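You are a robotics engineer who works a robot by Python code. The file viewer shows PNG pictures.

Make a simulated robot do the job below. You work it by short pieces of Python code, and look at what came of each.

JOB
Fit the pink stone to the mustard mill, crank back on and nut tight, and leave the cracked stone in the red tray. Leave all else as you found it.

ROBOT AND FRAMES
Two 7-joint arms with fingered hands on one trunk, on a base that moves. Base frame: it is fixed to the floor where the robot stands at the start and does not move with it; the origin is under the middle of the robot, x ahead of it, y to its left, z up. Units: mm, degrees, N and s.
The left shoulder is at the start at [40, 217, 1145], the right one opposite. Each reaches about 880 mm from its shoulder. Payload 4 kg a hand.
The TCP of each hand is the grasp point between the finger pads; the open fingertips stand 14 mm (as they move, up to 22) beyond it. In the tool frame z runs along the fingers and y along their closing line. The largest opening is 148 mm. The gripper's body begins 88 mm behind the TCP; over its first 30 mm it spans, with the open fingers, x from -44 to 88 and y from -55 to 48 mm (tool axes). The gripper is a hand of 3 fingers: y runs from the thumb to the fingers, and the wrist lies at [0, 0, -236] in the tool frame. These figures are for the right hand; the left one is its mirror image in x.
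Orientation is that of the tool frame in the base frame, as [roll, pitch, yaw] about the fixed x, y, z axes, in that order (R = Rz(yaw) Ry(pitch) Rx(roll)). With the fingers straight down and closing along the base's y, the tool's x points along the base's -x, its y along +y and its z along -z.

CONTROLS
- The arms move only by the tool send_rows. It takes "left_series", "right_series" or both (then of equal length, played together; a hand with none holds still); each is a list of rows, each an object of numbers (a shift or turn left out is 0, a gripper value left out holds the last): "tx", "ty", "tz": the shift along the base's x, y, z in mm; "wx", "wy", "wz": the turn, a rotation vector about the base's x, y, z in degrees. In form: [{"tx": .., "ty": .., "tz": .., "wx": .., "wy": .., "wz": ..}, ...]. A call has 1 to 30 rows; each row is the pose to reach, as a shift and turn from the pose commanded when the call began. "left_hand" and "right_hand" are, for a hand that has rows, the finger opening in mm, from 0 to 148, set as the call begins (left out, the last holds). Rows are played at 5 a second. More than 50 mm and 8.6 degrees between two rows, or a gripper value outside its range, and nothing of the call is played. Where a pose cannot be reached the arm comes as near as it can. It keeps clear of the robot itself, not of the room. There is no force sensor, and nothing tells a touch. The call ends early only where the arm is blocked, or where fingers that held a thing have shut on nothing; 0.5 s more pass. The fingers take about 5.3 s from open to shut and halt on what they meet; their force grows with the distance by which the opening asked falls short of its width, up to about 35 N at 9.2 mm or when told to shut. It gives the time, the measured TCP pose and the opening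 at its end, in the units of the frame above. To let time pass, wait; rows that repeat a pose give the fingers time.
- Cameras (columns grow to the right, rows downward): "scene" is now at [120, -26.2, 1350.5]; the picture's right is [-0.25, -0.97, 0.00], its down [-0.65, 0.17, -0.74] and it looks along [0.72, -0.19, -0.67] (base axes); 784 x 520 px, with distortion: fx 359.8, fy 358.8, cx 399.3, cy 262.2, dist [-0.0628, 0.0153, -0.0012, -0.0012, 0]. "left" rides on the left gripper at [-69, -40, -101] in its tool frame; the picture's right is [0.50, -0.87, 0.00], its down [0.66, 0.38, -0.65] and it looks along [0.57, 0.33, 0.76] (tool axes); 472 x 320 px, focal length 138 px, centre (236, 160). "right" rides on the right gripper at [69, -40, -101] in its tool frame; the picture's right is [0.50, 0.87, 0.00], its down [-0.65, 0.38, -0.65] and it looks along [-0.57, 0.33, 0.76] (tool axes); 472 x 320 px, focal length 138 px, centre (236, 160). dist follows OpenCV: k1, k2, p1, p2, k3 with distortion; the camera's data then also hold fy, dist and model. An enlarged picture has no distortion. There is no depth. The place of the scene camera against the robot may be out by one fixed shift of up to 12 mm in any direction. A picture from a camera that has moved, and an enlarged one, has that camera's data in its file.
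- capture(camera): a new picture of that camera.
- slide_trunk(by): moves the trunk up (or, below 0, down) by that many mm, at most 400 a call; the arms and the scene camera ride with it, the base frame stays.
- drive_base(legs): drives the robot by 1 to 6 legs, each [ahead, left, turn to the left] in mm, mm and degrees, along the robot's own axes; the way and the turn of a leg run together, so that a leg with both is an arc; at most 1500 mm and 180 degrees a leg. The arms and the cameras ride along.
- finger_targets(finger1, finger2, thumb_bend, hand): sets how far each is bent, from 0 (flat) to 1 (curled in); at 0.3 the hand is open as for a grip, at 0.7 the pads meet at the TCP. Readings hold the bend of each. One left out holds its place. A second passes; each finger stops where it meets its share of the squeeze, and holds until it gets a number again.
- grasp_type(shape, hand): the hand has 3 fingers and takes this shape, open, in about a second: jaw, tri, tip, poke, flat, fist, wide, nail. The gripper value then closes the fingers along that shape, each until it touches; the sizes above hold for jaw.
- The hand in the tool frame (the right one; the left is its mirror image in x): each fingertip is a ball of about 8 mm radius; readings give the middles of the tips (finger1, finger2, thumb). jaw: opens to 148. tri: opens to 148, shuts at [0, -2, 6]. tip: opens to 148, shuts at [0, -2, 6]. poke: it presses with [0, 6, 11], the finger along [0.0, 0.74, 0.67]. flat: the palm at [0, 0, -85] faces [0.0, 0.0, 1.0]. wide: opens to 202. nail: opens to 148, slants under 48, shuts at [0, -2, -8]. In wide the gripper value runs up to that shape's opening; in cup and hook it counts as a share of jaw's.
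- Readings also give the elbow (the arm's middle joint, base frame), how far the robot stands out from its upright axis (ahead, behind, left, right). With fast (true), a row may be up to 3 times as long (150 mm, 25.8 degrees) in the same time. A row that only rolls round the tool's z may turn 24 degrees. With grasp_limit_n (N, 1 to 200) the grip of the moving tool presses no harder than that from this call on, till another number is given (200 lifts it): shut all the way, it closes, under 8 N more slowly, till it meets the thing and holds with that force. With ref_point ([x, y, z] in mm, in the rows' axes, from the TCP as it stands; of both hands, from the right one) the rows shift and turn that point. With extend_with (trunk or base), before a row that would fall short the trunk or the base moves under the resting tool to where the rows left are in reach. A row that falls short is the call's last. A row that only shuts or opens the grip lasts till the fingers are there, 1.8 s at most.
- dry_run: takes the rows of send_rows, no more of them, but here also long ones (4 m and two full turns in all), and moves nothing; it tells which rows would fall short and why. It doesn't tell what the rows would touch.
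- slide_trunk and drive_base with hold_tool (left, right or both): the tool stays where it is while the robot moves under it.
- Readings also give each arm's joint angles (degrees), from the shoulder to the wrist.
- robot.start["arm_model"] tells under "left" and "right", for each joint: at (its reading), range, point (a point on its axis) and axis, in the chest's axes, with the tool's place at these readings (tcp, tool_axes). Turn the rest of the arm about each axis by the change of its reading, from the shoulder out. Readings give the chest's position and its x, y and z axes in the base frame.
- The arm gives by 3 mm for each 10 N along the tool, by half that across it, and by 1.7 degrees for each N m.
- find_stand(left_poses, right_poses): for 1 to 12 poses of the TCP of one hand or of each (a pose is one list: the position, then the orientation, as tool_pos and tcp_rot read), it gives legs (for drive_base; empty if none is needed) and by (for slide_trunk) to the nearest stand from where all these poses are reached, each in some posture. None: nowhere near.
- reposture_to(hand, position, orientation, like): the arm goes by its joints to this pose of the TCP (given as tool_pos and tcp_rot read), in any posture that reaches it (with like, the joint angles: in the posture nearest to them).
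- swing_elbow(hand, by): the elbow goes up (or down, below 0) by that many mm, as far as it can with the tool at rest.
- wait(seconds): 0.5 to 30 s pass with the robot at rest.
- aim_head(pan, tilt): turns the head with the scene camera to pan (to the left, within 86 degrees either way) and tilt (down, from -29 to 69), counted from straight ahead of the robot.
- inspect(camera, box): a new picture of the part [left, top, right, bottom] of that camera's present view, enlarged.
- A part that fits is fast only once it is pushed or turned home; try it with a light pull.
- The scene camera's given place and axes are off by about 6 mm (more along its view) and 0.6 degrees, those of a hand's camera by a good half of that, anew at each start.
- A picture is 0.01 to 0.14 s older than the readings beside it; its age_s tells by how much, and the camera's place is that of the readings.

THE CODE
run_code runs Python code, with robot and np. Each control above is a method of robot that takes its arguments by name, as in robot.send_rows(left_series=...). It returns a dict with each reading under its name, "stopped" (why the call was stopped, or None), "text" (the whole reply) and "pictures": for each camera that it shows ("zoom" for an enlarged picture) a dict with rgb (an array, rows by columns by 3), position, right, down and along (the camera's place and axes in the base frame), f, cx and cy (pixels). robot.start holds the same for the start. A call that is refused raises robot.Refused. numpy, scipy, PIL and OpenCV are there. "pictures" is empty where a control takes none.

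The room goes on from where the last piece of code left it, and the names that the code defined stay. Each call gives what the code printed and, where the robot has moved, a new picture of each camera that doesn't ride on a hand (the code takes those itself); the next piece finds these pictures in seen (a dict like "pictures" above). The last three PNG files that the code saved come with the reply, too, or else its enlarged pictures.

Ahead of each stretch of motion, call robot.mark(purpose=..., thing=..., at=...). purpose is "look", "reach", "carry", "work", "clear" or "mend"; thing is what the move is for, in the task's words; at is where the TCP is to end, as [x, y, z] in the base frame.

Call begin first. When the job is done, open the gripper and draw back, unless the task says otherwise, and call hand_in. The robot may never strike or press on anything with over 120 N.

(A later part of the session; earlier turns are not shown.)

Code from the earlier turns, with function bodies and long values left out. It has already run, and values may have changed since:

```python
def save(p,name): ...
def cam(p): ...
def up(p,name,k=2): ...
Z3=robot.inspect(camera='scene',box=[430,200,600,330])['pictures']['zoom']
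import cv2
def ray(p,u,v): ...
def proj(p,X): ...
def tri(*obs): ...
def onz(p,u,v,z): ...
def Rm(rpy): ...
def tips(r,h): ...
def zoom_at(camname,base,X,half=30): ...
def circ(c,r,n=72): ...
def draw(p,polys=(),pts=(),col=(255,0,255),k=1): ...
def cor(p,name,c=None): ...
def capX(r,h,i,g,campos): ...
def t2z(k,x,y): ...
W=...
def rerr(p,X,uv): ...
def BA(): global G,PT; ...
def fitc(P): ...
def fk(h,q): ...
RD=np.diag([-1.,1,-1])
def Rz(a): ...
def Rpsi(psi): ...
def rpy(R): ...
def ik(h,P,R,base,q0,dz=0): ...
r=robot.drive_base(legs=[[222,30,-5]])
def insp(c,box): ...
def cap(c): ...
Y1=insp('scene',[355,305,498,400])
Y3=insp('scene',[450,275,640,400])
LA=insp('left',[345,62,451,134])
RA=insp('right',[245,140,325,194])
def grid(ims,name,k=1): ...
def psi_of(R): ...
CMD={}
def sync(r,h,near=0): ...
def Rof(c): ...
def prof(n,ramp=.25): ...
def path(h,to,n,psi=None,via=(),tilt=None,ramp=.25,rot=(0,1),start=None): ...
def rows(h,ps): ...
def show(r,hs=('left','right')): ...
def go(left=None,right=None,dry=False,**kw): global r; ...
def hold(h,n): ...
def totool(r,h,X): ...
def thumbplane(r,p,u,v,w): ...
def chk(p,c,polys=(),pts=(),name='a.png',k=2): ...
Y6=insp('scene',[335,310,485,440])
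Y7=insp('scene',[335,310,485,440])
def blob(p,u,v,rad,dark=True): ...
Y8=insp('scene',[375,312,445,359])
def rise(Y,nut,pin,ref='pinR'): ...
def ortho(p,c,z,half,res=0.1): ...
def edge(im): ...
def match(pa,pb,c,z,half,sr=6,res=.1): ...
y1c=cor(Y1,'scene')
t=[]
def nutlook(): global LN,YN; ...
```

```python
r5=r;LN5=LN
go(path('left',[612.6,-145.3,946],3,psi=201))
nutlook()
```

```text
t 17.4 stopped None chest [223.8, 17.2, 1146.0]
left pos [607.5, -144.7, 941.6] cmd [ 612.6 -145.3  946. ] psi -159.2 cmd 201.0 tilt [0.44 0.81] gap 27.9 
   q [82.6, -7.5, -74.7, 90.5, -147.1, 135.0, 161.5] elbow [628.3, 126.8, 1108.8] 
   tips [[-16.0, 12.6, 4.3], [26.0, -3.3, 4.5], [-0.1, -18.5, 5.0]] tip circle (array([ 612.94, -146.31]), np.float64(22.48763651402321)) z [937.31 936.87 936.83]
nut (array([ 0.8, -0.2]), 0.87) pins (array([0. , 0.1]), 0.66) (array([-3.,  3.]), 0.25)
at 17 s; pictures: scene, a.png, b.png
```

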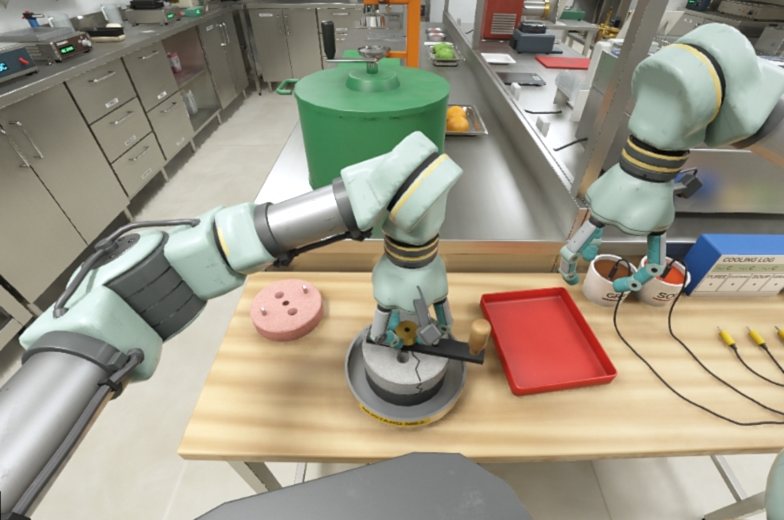

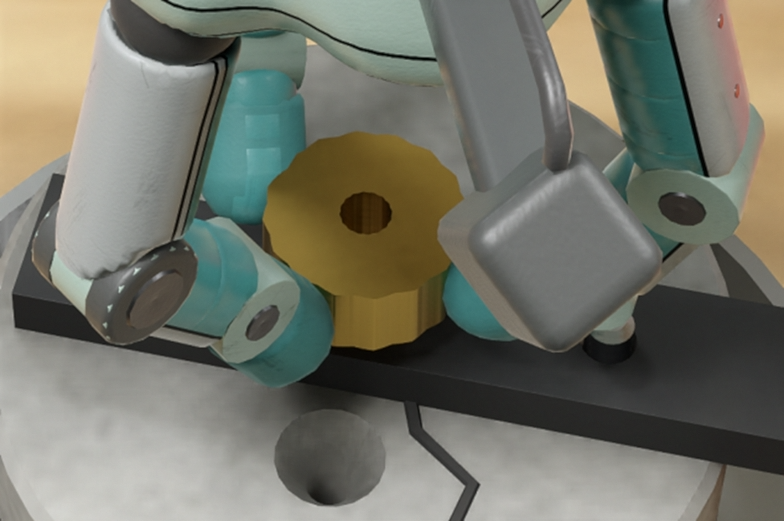

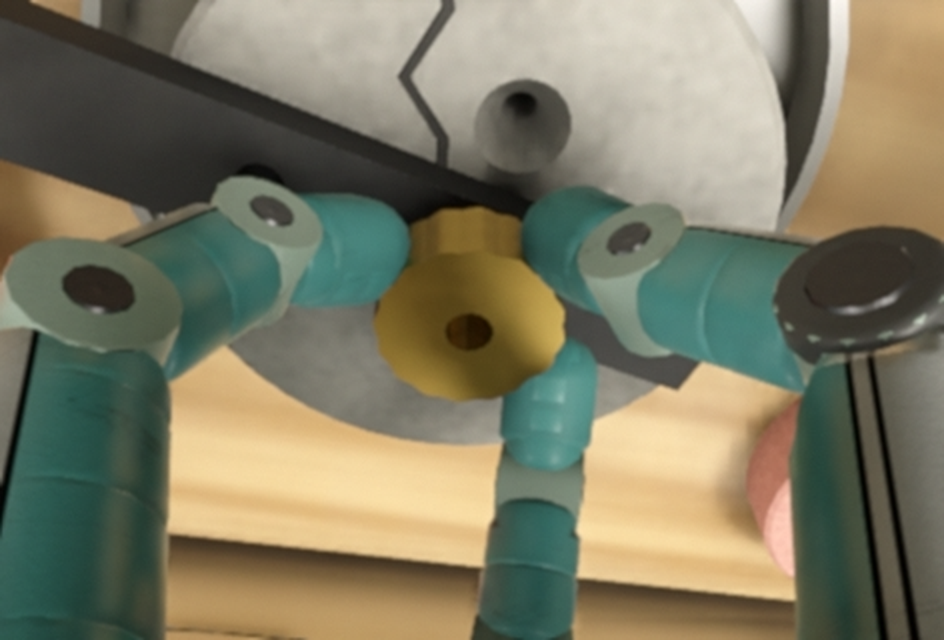

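```python
def rewind(psi,p,op=46,lim=15):
    n=int(np.ceil(abs(psi-CMD['left']['psi'])/(23*.85)))
    go(hold('left',2)+path('left',p,n,psi=psi,ramp=.15),left_hand=op)
    go(hold('left',1),left_hand=0,grasp_limit_n=lim)
rewind(-143,[613.0,-145.8,942.3])
nutlook()
```

```text
t 22.8 stopped None chest [226.8, 17.2, 1146.6]
left pos [614.0, -145.9, 941.7] cmd [ 613.  -145.8  942.3] psi -143.2 cmd -143.0 tilt [0.12 0.34] gap 46.4 
   q [106.5, -6.8, -103.1, 90.2, -99.4, 89.7, -161.8] elbow [618.8, 131.7, 1242.9] 
   tips [[-26.7, 16.3, 5.9], [26.7, 15.4, 5.8], [0.5, -31.6, 5.4]] tip circle (array([ 613.53, -145.76]), np.float64(31.24220322915913)) z [935.81 935.73 936.46]
t 24.1 stopped None chest [226.7, 17.4, 1146.6]
left pos [613.8, -145.7, 941.4] cmd [ 613.  -145.8  942.3] psi -143.1 cmd -143.0 tilt [0.14 0.48] gap 28.7 
   q [106.5, -6.8, -103.1, 90.2, -99.4, 89.7, -161.6] elbow [618.8, 131.7, 1242.9] 
   tips [[-19.7, 12.1, 5.2], [18.2, 9.9, 5.2], [-0.2, -22.4, 5.8]] tip circle (array([ 612.44, -146.27]), np.float64(22.112513258061433)) z [936.22 936.04 935.76]
nut (array([ 0.8, -0.2]), 0.88) pins (array([0.1, 0.1]), 0.91) (array([0.1, 0. ]), 0.39)
at 24 s; pictures: scene, a.png, b.png
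```

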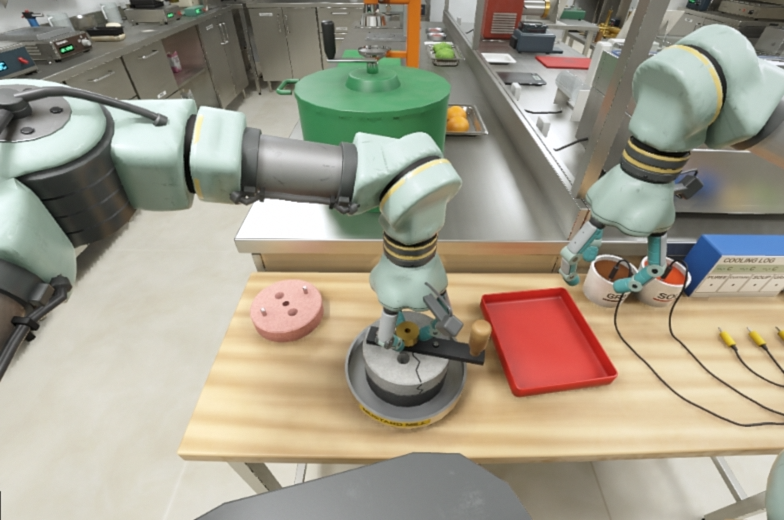

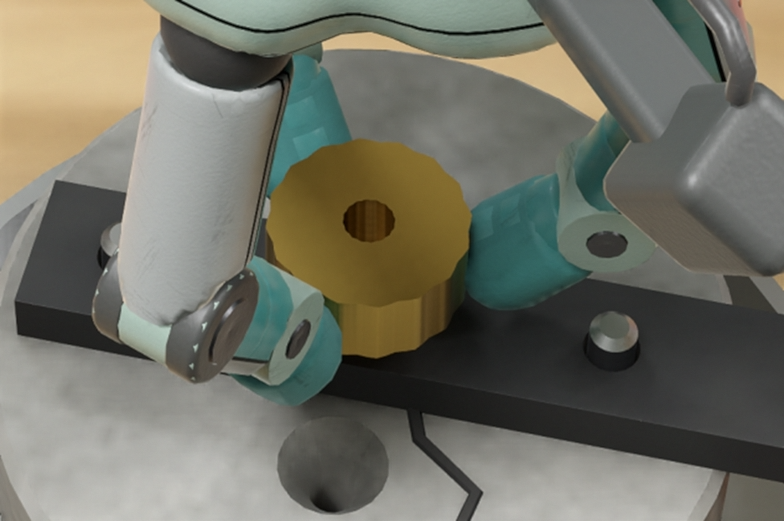

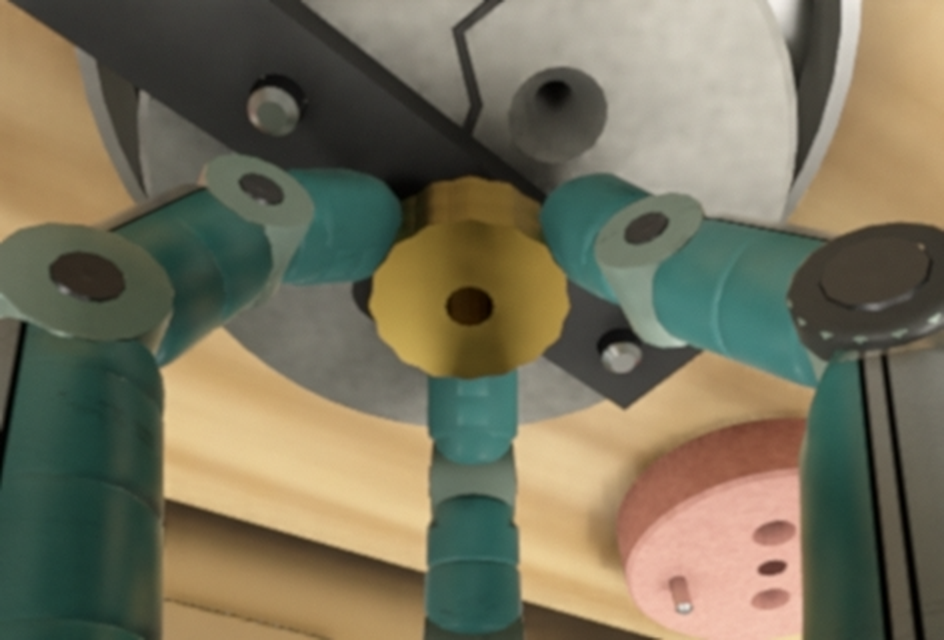

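```python
r6=r;LN6=LN
go(path('left',[612.6,-145.8,946.5],18,psi=201,ramp=.15))
nutlook()
```

```text
t 28.2 stopped None chest [227.6, 18.6, 1144.1]
left pos [613.1, -144.3, 944.7] cmd [ 612.6 -145.8  946.5] psi -158.9 cmd 201.0 tilt [0.14 0.48] gap 28.2 
   q [83.6, -7.3, -75.4, 90.1, -145.4, 133.2, 162.7] elbow [629.6, 126.9, 1111.3] 
   tips [[-19.5, 12.0, 5.9], [17.9, 11.0, 6.6], [-0.2, -21.2, 6.0]] tip circle (array([ 612.2 , -145.14]), np.float64(21.70614819108929)) z [938.87 937.92 938.81]
nut (array([ 1.7, -0.6]), 0.89) pins (array([0.1, 0.1]), 0.67) (array([ 4.5, -0.8]), 0.25)
at 28 s; pictures: scene, a.png, b.png
```

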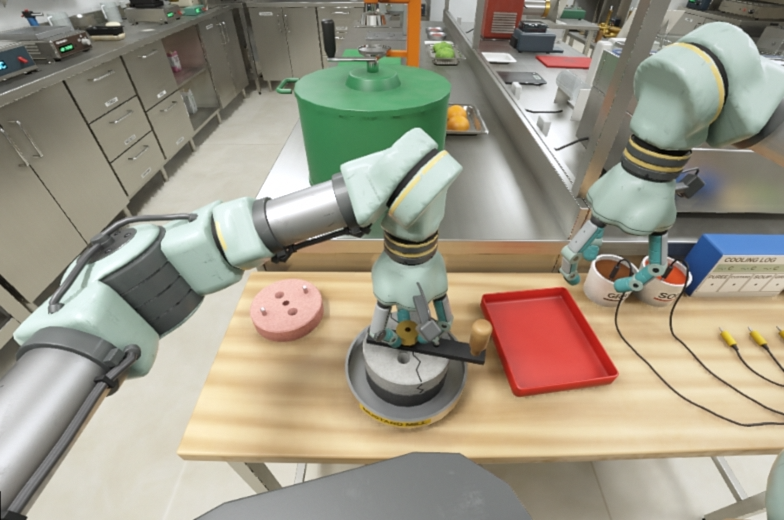

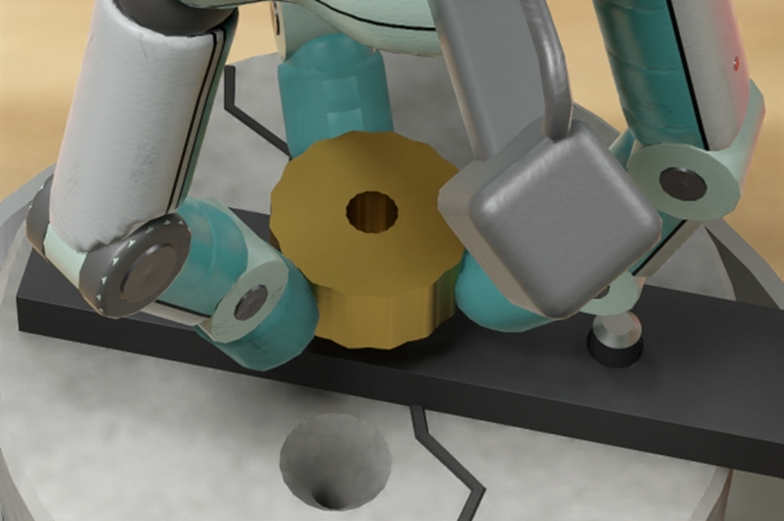

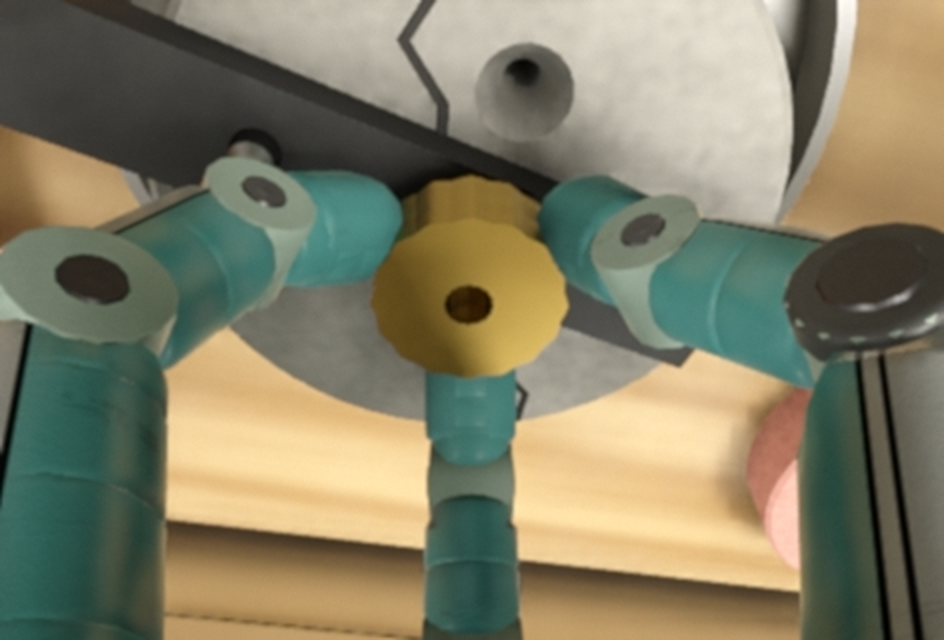

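```python
r7=r
rewind(-143,[612.6,-145.8,943.5])
go(path('left',[612.6,-145.8,949],18,psi=201,ramp=.15))
nutlook()
```

```text
t 33.5 stopped None chest [226.2, 16.6, 1145.3]
left pos [613.1, -145.3, 943.5] cmd [ 612.6 -145.8  943.5] psi -142.8 cmd -143.0 tilt [0.04 0.28] gap 46.3 
   q [107.2, -7.1, -103.5, 90.2, -98.6, 89.4, -161.4] elbow [616.9, 130.4, 1245.0] 
   tips [[-27.0, 14.9, 6.4], [27.1, 15.3, 5.7], [0.1, -31.1, 5.3]] tip circle (array([ 613.15, -145.14]), np.float64(31.019118036257172)) z [937.14 937.65 938.31]
t 35.0 stopped None chest [226.4, 16.6, 1145.2]
left pos [613.1, -145.3, 943.1] cmd [ 612.6 -145.8  943.5] psi -142.8 cmd -143.0 tilt [0.04 0.28] gap 30.6 
   q [107.2, -7.1, -103.5, 90.3, -98.7, 89.4, -161.3] elbow [616.9, 130.4, 1245.0] 
   tips [[-20.1, 13.0, 5.3], [18.8, 11.0, 6.4], [-0.3, -22.2, 5.0]] tip circle (array([ 612.34, -146.4 ]), np.float64(22.655093571644972)) z [937.82 936.6  938.18]
t 39.1 stopped None chest [227.5, 16.8, 1144.3]
left pos [612.9, -145.6, 945.6] cmd [ 612.6 -145.8  949. ] psi -159.0 cmd 201.0 tilt [0.19 0.61] gap 30.3 
   q [84.1, -7.0, -75.8, 90.4, -144.3, 132.3, 163.4] elbow [633.0, 127.3, 1116.7] 
   tips [[-20.0, 12.2, 6.7], [18.4, 11.0, 6.0], [-0.3, -22.2, 5.0]] tip circle (array([ 611.81, -146.14]), np.float64(22.36401192379831)) z [938.99 939.36 940.76]
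nut (array([ 2.5, -1. ]), 0.92) pins (array([0.1, 0.1]), 0.68) (array([5.2, 0.1]), 0.27)
at 39 s; pictures: scene, a.png, b.png
```

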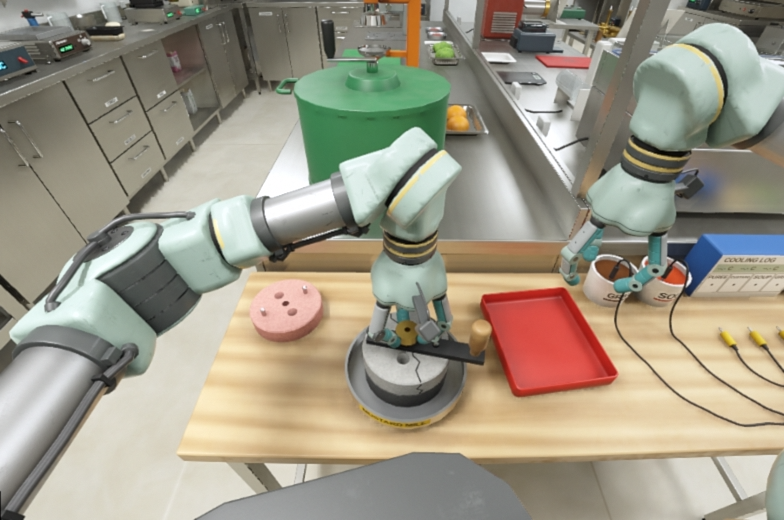

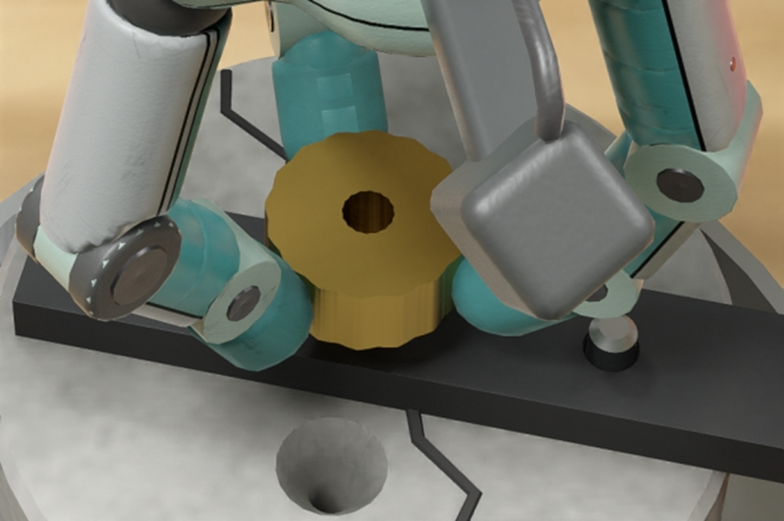

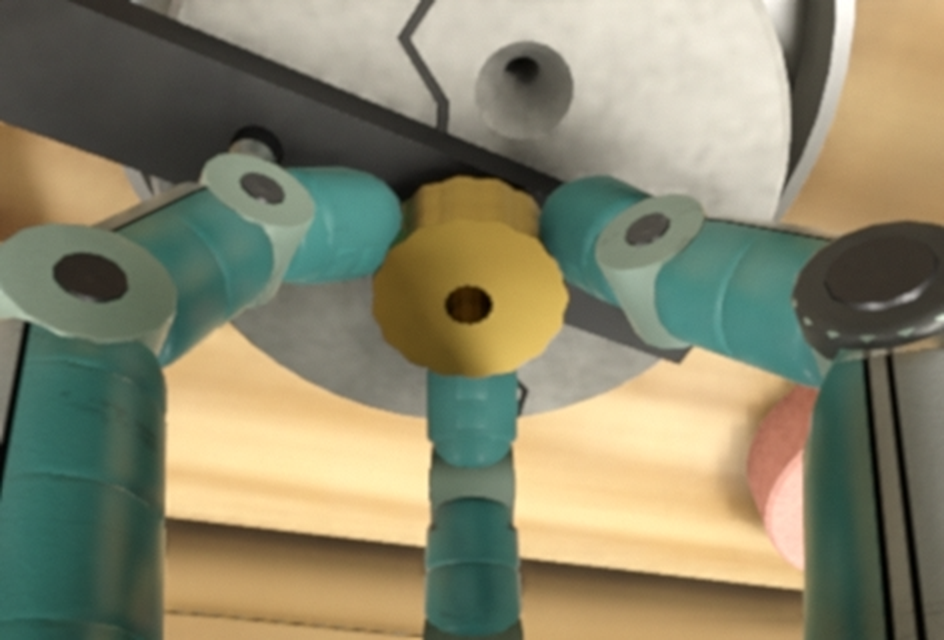

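```python
r8=r
rewind(-143,[612.4,-145.8,945])
r8b=r
go(path('left',[612.4,-145.8,950.5],18,psi=201,ramp=.15))
nutlook()
```

```text
t 44.5 stopped None chest [227.4, 17.9, 1143.9]
left pos [613.2, -145.3, 946.2] cmd [ 612.4 -145.8  945. ] psi -143.0 cmd -143.0 tilt [0.1 0.2] gap 45.3 
   q [107.8, -7.2, -103.7, 90.2, -98.0, 89.0, -161.5] elbow [617.2, 128.5, 1245.9] 
   tips [[-27.4, 15.4, 6.4], [25.9, 16.1, 6.5], [-0.2, -31.5, 6.3]] tip circle (array([ 612.53, -145.33]), np.float64(31.14262956789134)) z [939.79 939.6  940.01]
t 46.1 stopped None chest [227.2, 18.1, 1143.9]
left pos [612.6, -144.4, 945.2] cmd [ 612.4 -145.8  945. ] psi -143.0 cmd -143.0 tilt [0.18 0.26] gap 27.4 
   q [107.7, -7.1, -103.7, 90.4, -98.1, 88.9, -161.2] elbow [617.9, 127.7, 1246.5] 
   tips [[-18.9, 10.8, 5.2], [18.4, 10.5, 5.2], [-0.1, -20.2, 5.5]] tip circle (array([ 612.83, -145.27]), np.float64(21.063523822160636)) z [939.98 939.91 939.81]
t 50.2 stopped None chest [227.5, 17.6, 1144.2]
left pos [613.7, -145.8, 946.9] cmd [ 612.4 -145.8  950.5] psi -159.2 cmd 201.0 tilt [0.17 0.39] gap 27.3 
   q [85.7, -6.8, -77.4, 90.3, -140.6, 129.3, 165.4] elbow [630.7, 132.2, 1125.1] 
   tips [[-18.9, 11.2, 5.9], [18.4, 10.5, 5.2], [0.5, -20.9, 6.3]] tip circle (array([ 613.4 , -146.35]), np.float64(21.363892966061922)) z [941.04 941.55 940.71]
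nut (array([ 3.4, -1.4]), 0.94) pins (array([0.1, 0. ]), 0.68) (array([ 6. , -1.1]), 0.24)
at 50 s; pictures: scene, a.png, b.png
```

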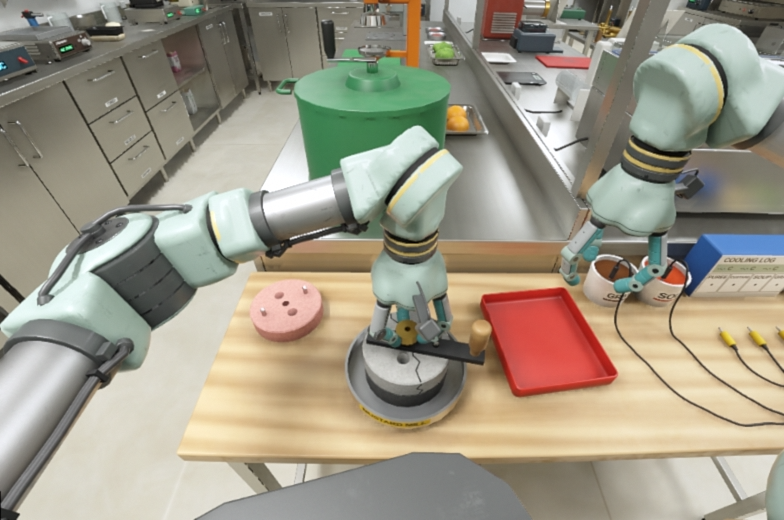

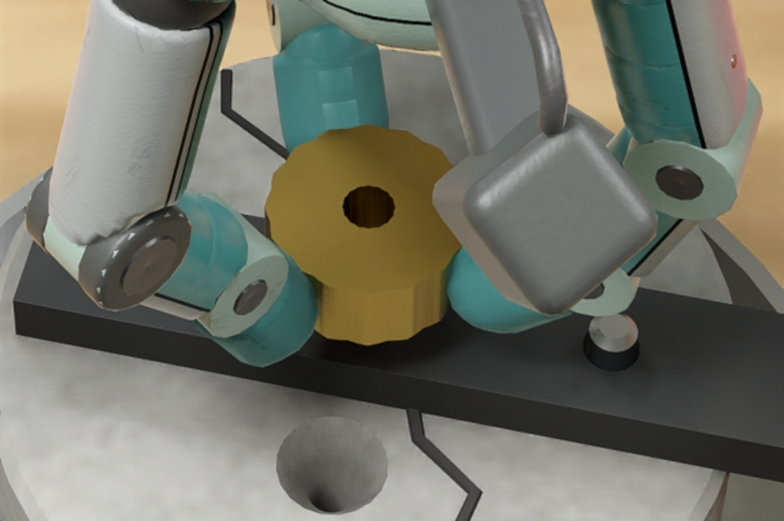

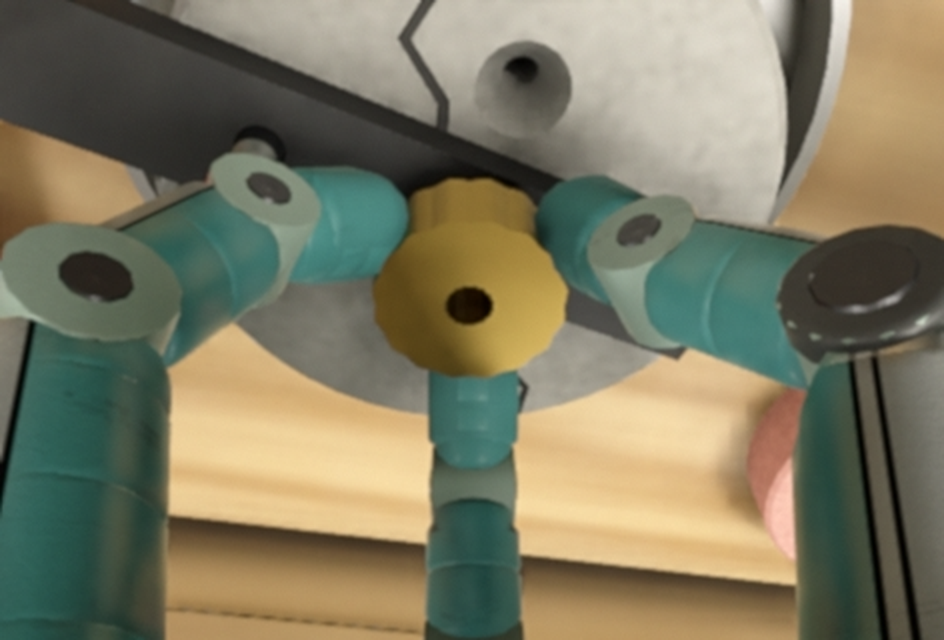

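```python
r9=r;LN9=LN;YN9=YN
rewind(-143,[612.4,-145.8,946.2])
r9b=r
go(path('left',[612.4,-145.8,951.7],18,psi=200,ramp=.15))
nutlook()
```

```text
t 55.5 stopped None chest [227.4, 18.5, 1142.9]
left pos [611.9, -145.1, 945.6] cmd [ 612.4 -145.8  946.2] psi -143.1 cmd -143.0 tilt [0.2 0.4] gap 44.3 
   q [107.9, -7.1, -103.6, 90.1, -97.7, 89.1, -161.7] elbow [618.7, 127.2, 1249.9] 
   tips [[-27.0, 14.7, 6.4], [26.5, 14.7, 6.0], [-0.3, -30.2, 6.1]] tip circle (array([ 611.79, -145.4 ]), np.float64(30.418155700620506)) z [939.19 939.41 939.71]
t 57.0 stopped None chest [227.3, 18.5, 1142.9]
left pos [611.7, -145.1, 945.4] cmd [ 612.4 -145.8  946.2] psi -143.0 cmd -143.0 tilt [0.2 0.4] gap 30.1 
   q [107.9, -7.1, -103.6, 90.1, -97.7, 89.1, -161.6] elbow [618.7, 127.2, 1249.9] 
   tips [[-20.4, 12.1, 6.3], [19.0, 11.2, 5.2], [-0.6, -22.0, 6.3]] tip circle (array([ 611.26, -146.13]), np.float64(22.598395847297)) z [939.09 940.06 939.26]
t 61.2 stopped None chest [226.2, 17.4, 1144.1]
left pos [611.9, -144.8, 951.3] cmd [ 612.4 -145.8  951.7] psi -159.7 cmd 200.0 tilt [-0.02  0.63] gap 29.1 
   q [86.5, -6.8, -77.4, 90.2, -139.5, 128.8, 165.2] elbow [633.5, 128.2, 1128.9] 
   tips [[-19.9, 10.8, 6.4], [20.2, 10.6, 4.0], [-0.6, -22.0, 6.3]] tip circle (array([ 612.11, -145.23]), np.float64(22.508682937227853)) z [945.07 947.05 945.08]
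nut (array([ 6.5, -2.3]), 0.82) pins (array([0.1, 0.1]), 0.72) (array([2.4, 5. ]), 0.19)
at 61 s; pictures: scene, a.png, b.png
```

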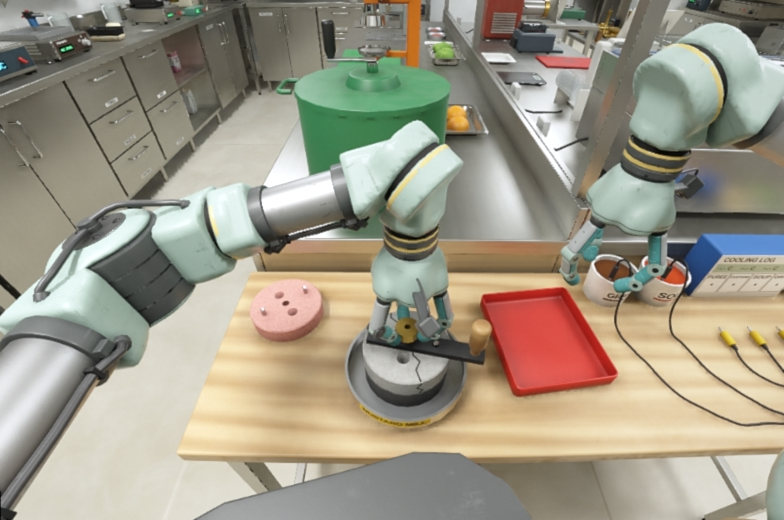

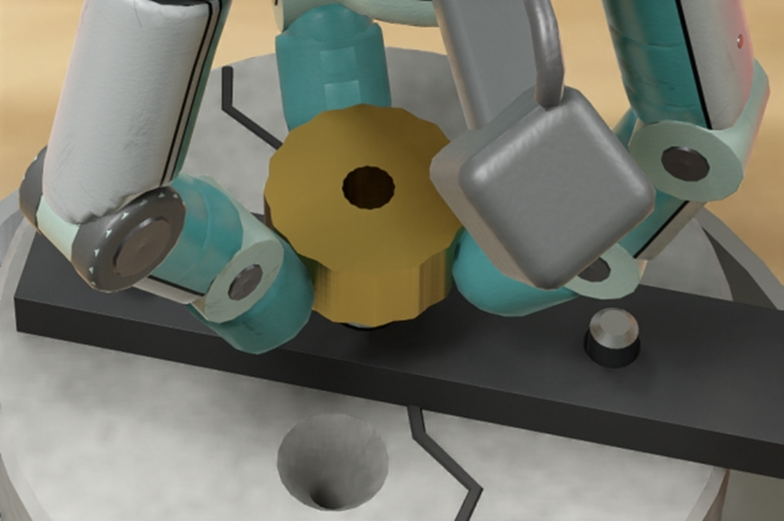

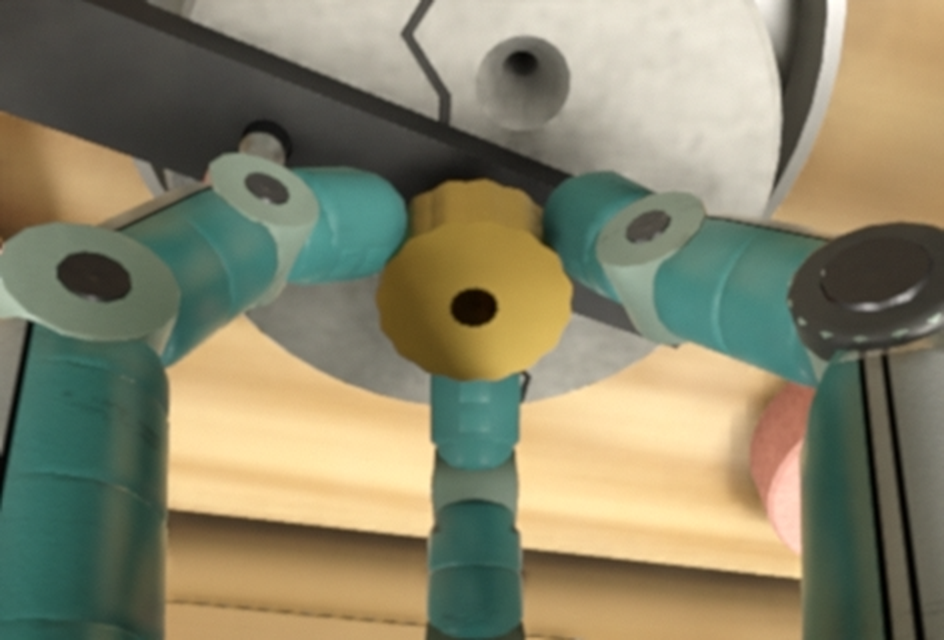

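```python
rNutOff=r;LNoff=LN;YNoff=YN;cmdNutOff=dict(CMD['left'])
y1c=cor(Y1,'scene')
print('knob base',onz(y1c,658,255,921),'top',onz(y1c,695,122,979))
KN=np.array([560.3,-227.7])
c0=CMD['left'];pl_=[dict(c0,p=c0['p']+[0,0,d]) for d in (4,12,24)]
pl_+=path('left',[620,170,1000],13,via=[[612.4,-145.8,1005],[615,-60,1005]],start=pl_[-1],ramp=.2)
pr_=hold('right',1)+path('right',[*KN,1008],15,psi=147,via=[[560,-250,1035]],tilt=[0,0,0],ramp=.25)
robot.mark(purpose='reach',thing='crank (the left hand lifts the nut aside)',at=[*KN,957])
go(pl_,pr_,right_hand=48)
r10=r
YA=insp('scene',[355,295,520,405]);RA2=cap('right');save(YA,'a.png');up(RA2,'b.png')
YS=insp('scene',[365,305,455,365]);save(YS,'c.png')
```

```text
knob base [ 560.73 -227.66  921.  ] top [ 559.96 -226.82  979.  ]
t 65.9 stopped None chest [226.6, 20.0, 1144.3]
left pos [621.1, 170.7, 1000.7] cmd [ 620.  170. 1000.] psi -159.9 cmd 200.0 tilt [0.21 0.29] gap 29.9 
   q [89.9, 43.0, -69.9, 126.1, -128.3, 135.0, 149.5] elbow [587.0, 436.8, 1156.3] 
   tips [[-19.3, 11.1, 5.4], [19.2, 10.7, 4.5], [-0.6, -22.0, 6.3]] tip circle (array([620.95, 170.59]), np.float64(22.086919877099664)) z [995.31 996.08 994.52]
right pos [560.8, -226.1, 1007.8] cmd [ 560.3 -227.7 1008. ] psi 147.0 cmd 147.0 tilt [0.41 0.09] gap 46.6 
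   q [102.4, 51.9, -83.2, 131.2, -113.7, 119.5, -21.8] elbow [465.7, -488.2, 1203.3] 
   tips [[26.7, 16.3, 6.3], [-26.3, 15.2, 6.0], [-0.1, -32.6, 5.4]] tip circle (array([ 561.88, -225.38]), np.float64(31.441613113105742)) z [1001.28 1001.86 1002.57]
at 66 s; pictures: scene, a.png, b.png, c.png
```

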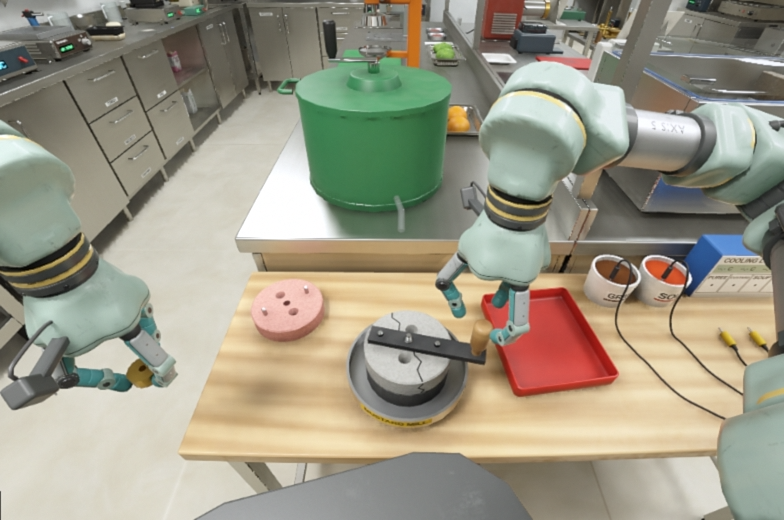

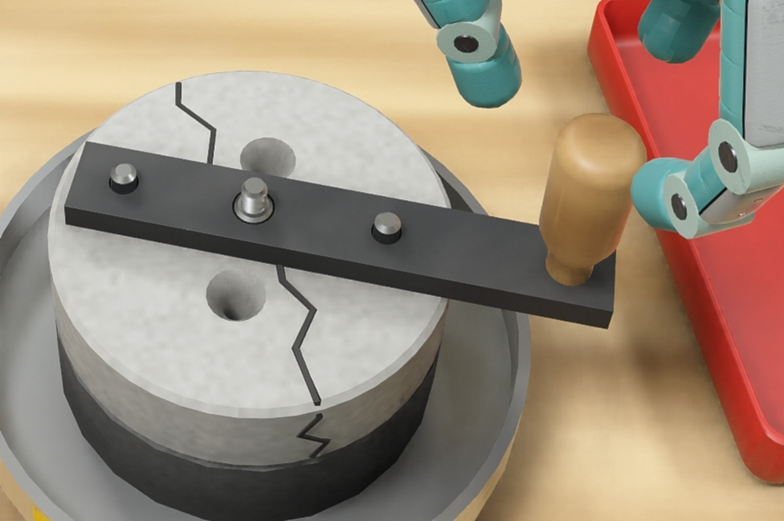

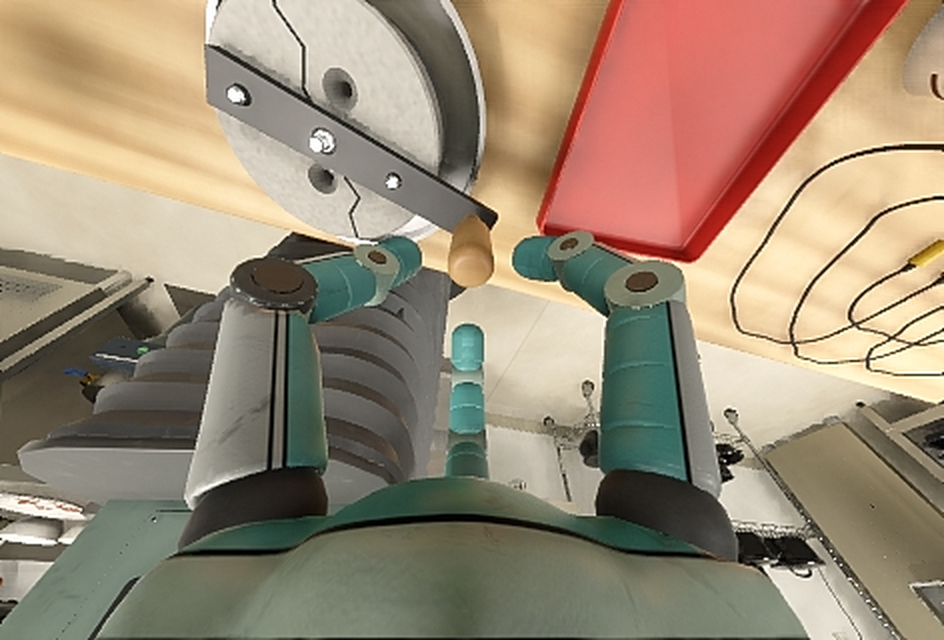

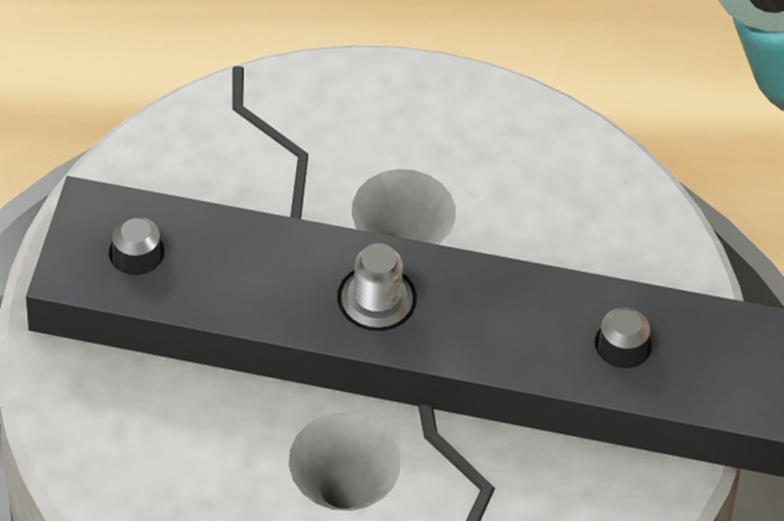

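```python
RD1=insp('right',[95,15,225,103]);RD2=insp('right',[190,90,280,151]);RD3=insp('right',[255,75,375,156])
chk(RD1,'right',[],[PT[n] for n in PT if n!='corner'],'a.png')
chk(RD2,'right',[circ([*KN,z],13) for z in (940,975)],[PT['barFar']],'b.png')
up(RD3,'c.png')
```

```text
at 66 s; pictures: a.png, b.png, c.png
```

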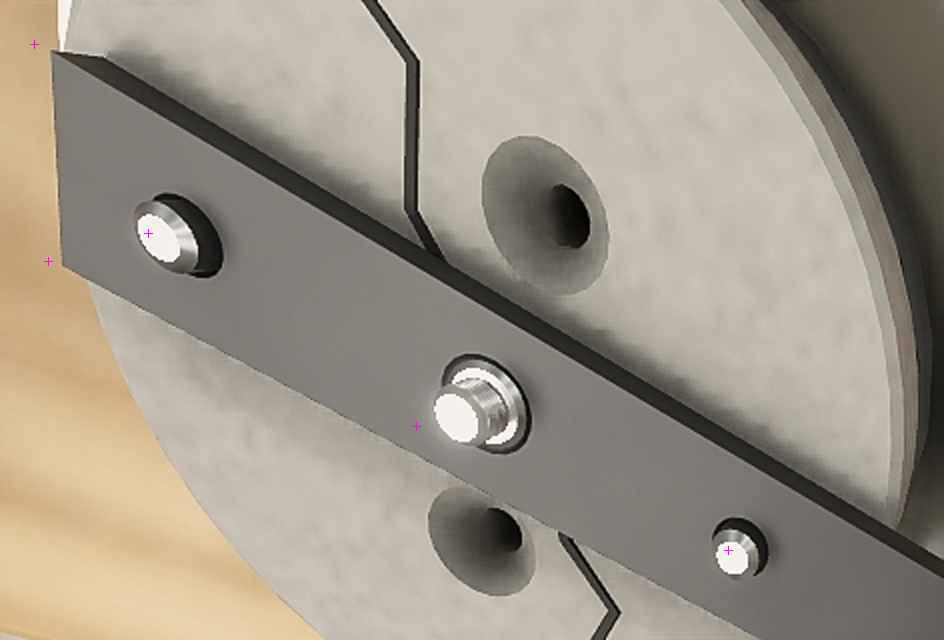

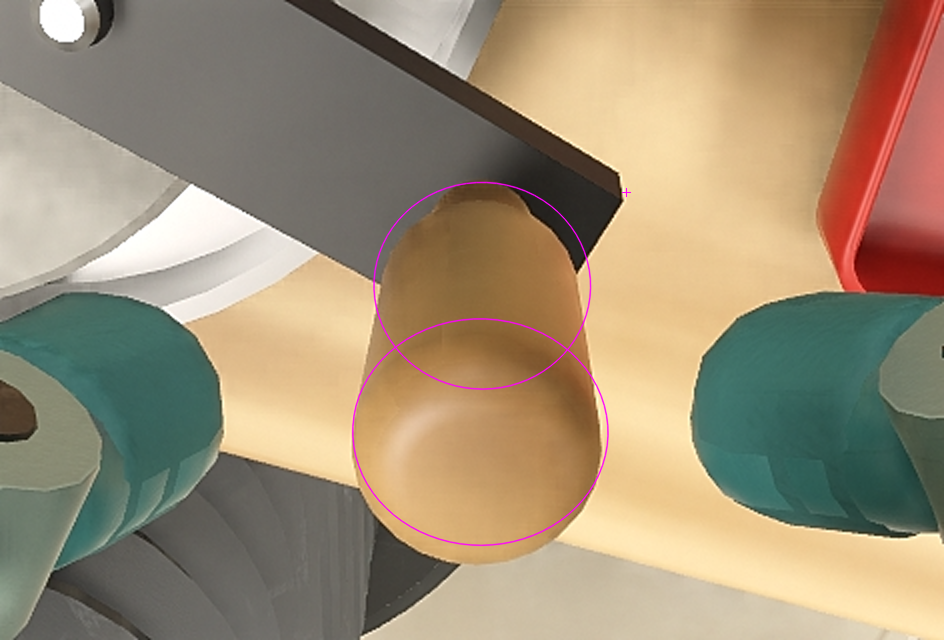

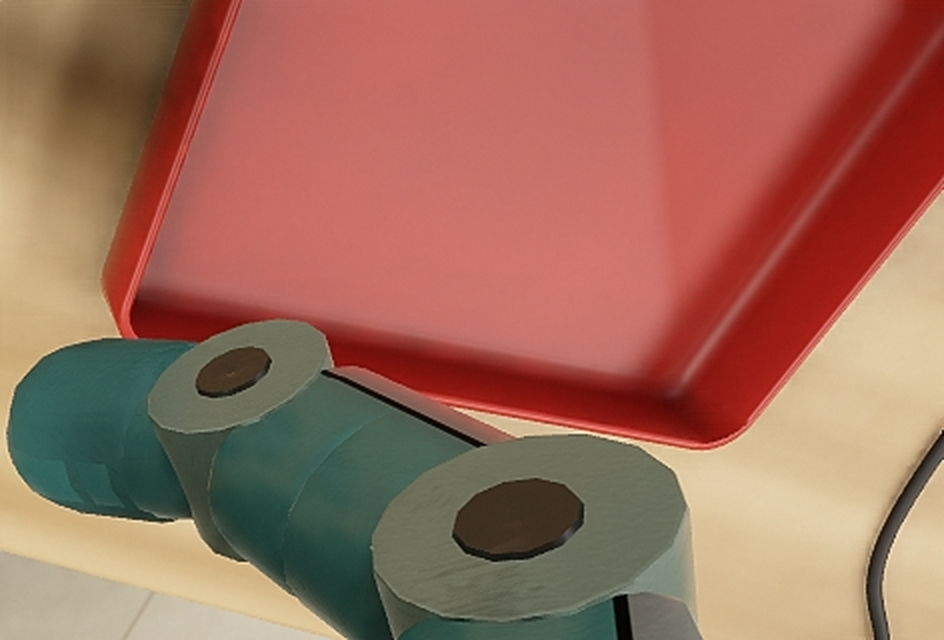

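```python
for n,uv in dict(pinR=(732,557),pinL=(158,238),barLF=(51,50),barLN=(62,265)).items(): W[n].append(('right',RD1,uv[0]/2,uv[1]/2))
W['barFar'].append(('right',RD2,623/2,200/2))
W['stud']=[('scene',YS,379,259),('right',RD1,456/2,417/2)]
W['crT3']=[('scene',YS,303,156),('right',RD1,411/2,212/2),('left',LA,130/2,121/2),('right',RA,322/2,354/2)]
BA()
y3c=cor(Y3,'scene')
print('tray corner',tri((y3c,690,414),(cor(RD3,'right'),725/2,445/2),(cor(Z3,'scene'),557,374)))
T=[onz(y3c,*q,846) for q in [(280,463),(697,416),(457,52),(128,80)]];print(T,np.mean(T,0))
KN=np.array([560.3,-227.5])
go(path('right',[KN[0]-.5,KN[1]-1.0,958],5))
go(hold('right',1),right_hand=0,grasp_limit_n=28)
r11=r
def cranklook():
    global YC,RCk,RCf
    YC=insp('scene',[355,285,520,395]);RCf=cap('right');RCk=insp('right',[40,10,290,180]);save(YC,'a.png');up(RCk,'b.png')
cranklook();YC11,RCk11=YC,RCk
```

```text
{'scene': array([ 7.72,  1.93, -6.52, -0.54,  0.94, -0.28]), 'left': array([-1.4 ,  2.71, -2.88, -0.  ,  0.47,  0.11]), 'right': array([ 2.45,  2.95,  4.78, -0.17,  0.  , -0.03])} [ -3.58 -20.74   8.15] rms 2.1850565656073537
corner [604.66 202.92 819.23] [1.1  1.28 2.23] [0.8, 0.4, 1.6]
pinR [ 590.12 -180.3   926.18] [0.43 0.36 1.22] [0.7, 0.7, 0.1, 0.2, 1.4, 0.8, 0.1]
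barFar [ 563.33 -246.3   920.64] [0.53 0.52 1.28] [0.3, 1.3, 0.4, 0.5]
barNear [ 541.83 -232.95  920.26] [1.01 0.56 1.58] [0.5, 0.4, 0.2]
barNearB [ 542.1  -232.99  910.53] [1.05 0.57 1.55] [0.1, 0.3, 0.4]
pinkpinN [793.48  55.68 866.29] [0.78 0.61 1.51] [0.3, 0.7, 0.3, 0.2, 0.7]
cr1 [ 549.97 -135.55  896.2 ] [1.43 0.64 2.25] [1.6, 1.0]
cr2 [ 548.77 -145.04  887.02] [1.32 0.62 1.74] [0.3, 0.2]
cr3 [ 548.66 -140.68  880.45] [1.31 0.62 1.75] [0.2, 0.2]
nut [ 612.34 -145.03  942.21] [0.57 0.4  1.23] [0.2, 0.2, 0.3, 1.0, 0.4]
pinL [ 634.99 -109.82  926.39] [0.54 0.47 1.32] [0.5, 0.5, 1.0, 0.6, 0.2]
barLF [ 654.36 -103.34  920.61] [0.61 0.46 1.32] [0.1, 0.2, 0.9, 0.6, 0.4]
barLN [632.73 -89.6  920.7 ] [0.57 0.46 1.3 ] [0.1, 0.2, 1.1, 0.7, 0.3]
pinkpinF [821.98 -23.23 866.34] [0.8  0.54 1.53] [0.3, 0.3, 0.1, 0.4]
pinkC [807.65  16.39 850.65] [0.87 0.59 1.56] [0.1, 0.2, 0.6, 0.6]
crT1 [ 665.73 -139.09  911.26] [0.58 0.4  1.26] [0.1, 0.2, 0.7, 0.2, 0.6]
crT2 [ 567.28 -141.44  911.1 ] [0.64 0.49 1.34] [0.1, 0.1, 0.1]
stud [ 612.68 -145.05  931.4 ] [0.58 0.58 1.47] [0.1, 0.1]
crT3 [ 651.14 -146.39  911.22] [0.72 0.43 1.29] [0.5, 20.1, 1.2, 0.1]
tray corner (array([ 478.28, -456.46,  848.37]), [0.4, 0.7, 0.8])
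[array([ 516.99, -293.09,  846.  ]), array([ 477.78, -460.38,  846.  ]), array([ 672.16, -502.69,  846.  ]), array([ 710.36, -338.14,  846.  ])] [ 594.32 -398.58  846.  ]
Traceback (most recent call last):
  File "code31", line 11, in <module>
    go(path('right',[KN[0]-.5,KN[1]-1.0,958],5))
    ~~^^^^^^^^^^^^^^^^^^^^^^^^^^^^^^^^^^^^^^^^^^
  File "code13", line 44, in go
    r=robot.send_rows(**a,**kw);LOG.append(r)
Refused: row 1 steps farther than a row can; nothing moved
at 66 s; pictures: scene
```

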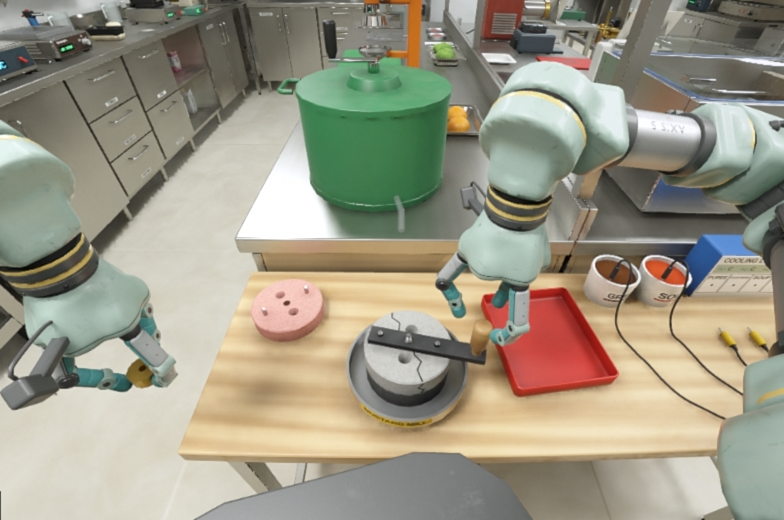

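```python
W['crT3'][1]=('right',RD1,413/2,62/2)
BA()
print(CMD,RD);print(rows('right',path('right',[KN[0]-.5,KN[1]-1.0,958],5)))
```

```text
{'scene': array([ 7.69,  1.95, -6.47, -0.54,  0.95, -0.28]), 'left': array([-1.41,  2.76, -2.8 ,  0.02,  0.48,  0.11]), 'right': array([ 2.4 ,  2.97,  4.88, -0.18, -0.  , -0.05])} [ -3.61 -20.71   8.09] rms 0.6693367737134039
corner [604.69 202.9  819.2 ] [1.11 1.27 2.22] [0.8, 0.4, 1.6]
pinR [ 590.12 -180.29  926.21] [0.43 0.37 1.22] [0.7, 0.7, 0.1, 0.3, 1.3, 0.8, 0.2]
barFar [ 563.33 -246.27  920.68] [0.52 0.52 1.28] [0.3, 1.4, 0.3, 0.6]
barNear [ 541.86 -232.95  920.29] [1.01 0.56 1.59] [0.5, 0.4, 0.2]
barNearB [ 542.13 -232.99  910.56] [1.05 0.57 1.56] [0.1, 0.3, 0.4]
pinkpinN [793.5   55.66 866.28] [0.79 0.61 1.51] [0.3, 0.6, 0.3, 0.2, 0.7]
cr1 [ 550.02 -135.57  896.21] [1.43 0.64 2.26] [1.6, 1.0]
cr2 [ 548.82 -145.05  887.02] [1.32 0.62 1.75] [0.3, 0.3]
cr3 [ 548.71 -140.7   880.45] [1.31 0.62 1.75] [0.2, 0.2]
nut [ 612.39 -145.04  942.18] [0.56 0.4  1.23] [0.2, 0.2, 0.3, 1.0, 0.4]
pinL [ 634.92 -109.84  926.46] [0.51 0.48 1.31] [0.5, 0.5, 0.9, 0.6, 0.1]
barLF [ 654.26 -103.37  920.71] [0.58 0.47 1.31] [0.1, 0.3, 0.7, 0.6, 0.3]
barLN [632.64 -89.62 920.8 ] [0.54 0.47 1.29] [0.1, 0.2, 0.9, 0.7, 0.3]
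pinkpinF [822.02 -23.24 866.32] [0.8  0.54 1.53] [0.3, 0.3, 0.1, 0.4]
pinkC [807.69  16.37 850.62] [0.87 0.59 1.57] [0.2, 0.1, 0.5, 0.6]
crT1 [ 665.78 -139.09  911.23] [0.57 0.4  1.27] [0.1, 0.2, 0.6, 0.2, 0.6]
crT2 [ 567.35 -141.46  911.06] [0.63 0.49 1.34] [0.1, 0.1, 0.1]
stud [ 612.59 -145.03  931.55] [0.57 0.59 1.47] [0.1, 0.1]
crT3 [ 651.73 -146.51  910.8 ] [0.48 0.44 1.27] [0.3, 0.3, 0.5, 0.5]
{'left': {'p': array([ 620.,  170., 1000.]), 'psi': np.float64(200.0), 'tilt': array([0., 0., 0.])}, 'right': {'p': array([ 560.3, -227.7, 1008. ]), 'psi': np.float64(147.0), 'tilt': array([0., 0., 0.])}} [[-1.  0.  0.]
 [ 0.  1.  0.]
 [ 0.  0. -1.]]
[{'tx': -0.053, 'ty': -0.084, 'tz': -5.263, 'wx': 0.0, 'wy': 0.0, 'wz': 0.0}, {'tx': -0.184, 'ty': -0.295, 'tz': -18.421, 'wx': 0.0, 'wy': 0.0, 'wz': 0.0}, {'tx': -0.316, 'ty': -0.505, 'tz': -31.579, 'wx': 0.0, 'wy': 0.0, 'wz': 0.0}, {'tx': -0.447, 'ty': -0.716, 'tz': -44.737, 'wx': 0.0, 'wy': 0.0, 'wz': 0.0}, {'tx': -0.5, 'ty': -0.8, 'tz': -50.0, 'wx': 0.0, 'wy': 0.0, 'wz': 0.0}]
at 66 s; pictures: none, as the robot has not moved
```

```python
def goR(ps,**kw): return go(right=ps,**kw)
def goL(ps,**kw): return go(left=ps,**kw)
C=np.array([612.5,-145.05])
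goR(path('right',[KN[0]-.5,KN[1]-1.0,958],5))
goR(hold('right',1),right_hand=0,grasp_limit_n=28)
r11=r
def cranklook():
    global YC,RCk,RCf
    YC=insp('scene',[355,285,520,395]);RCf=cap('right');RCk=insp('right',[40,10,290,180]);save(YC,'a.png');up(RCk,'b.png')
cranklook();YC11,RCk11=YC,RCk
print(r['left_finger_gap'],r['left_fingertips'])
```

```text
t 67.2 stopped None chest [226.7, 20.0, 1144.3]
right pos [561.3, -229.3, 958.7] cmd [ 559.8 -228.5  958. ] psi 147.0 cmd 147.0 tilt [0.33 0.14] gap 46.6 
   q [96.0, 52.7, -85.8, 133.7, -119.1, 114.6, -18.5] elbow [463.0, -493.0, 1176.2] 
   tips [[26.7, 16.3, 6.3], [-26.3, 15.2, 6.0], [-0.1, -32.6, 5.4]] tip circle (array([ 562.38, -228.59]), np.float64(31.442211372001907)) z [952.2  952.78 953.41]
t 69.5 stopped None chest [226.8, 19.9, 1144.3]
right pos [561.1, -228.1, 957.1] cmd [ 559.8 -228.5  958. ] psi 147.0 cmd 147.0 tilt [0.33 0.14] gap 20.2 
   q [95.9, 52.7, -85.9, 133.7, -119.1, 114.6, -18.4] elbow [463.0, -493.0, 1176.2] 
   tips [[13.5, 8.0, 4.5], [-15.9, 8.4, 6.0], [-0.1, -16.4, 5.2]] tip circle (array([ 559.85, -227.58]), np.float64(16.70926463930528)) z [952.5  951.15 951.96]
30.3 [[-19.9, 10.3, 4.5], [19.2, 10.7, 4.5], [-0.8, -21.5, 4.8]]
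at 70 s; pictures: scene, a.png, b.png
```

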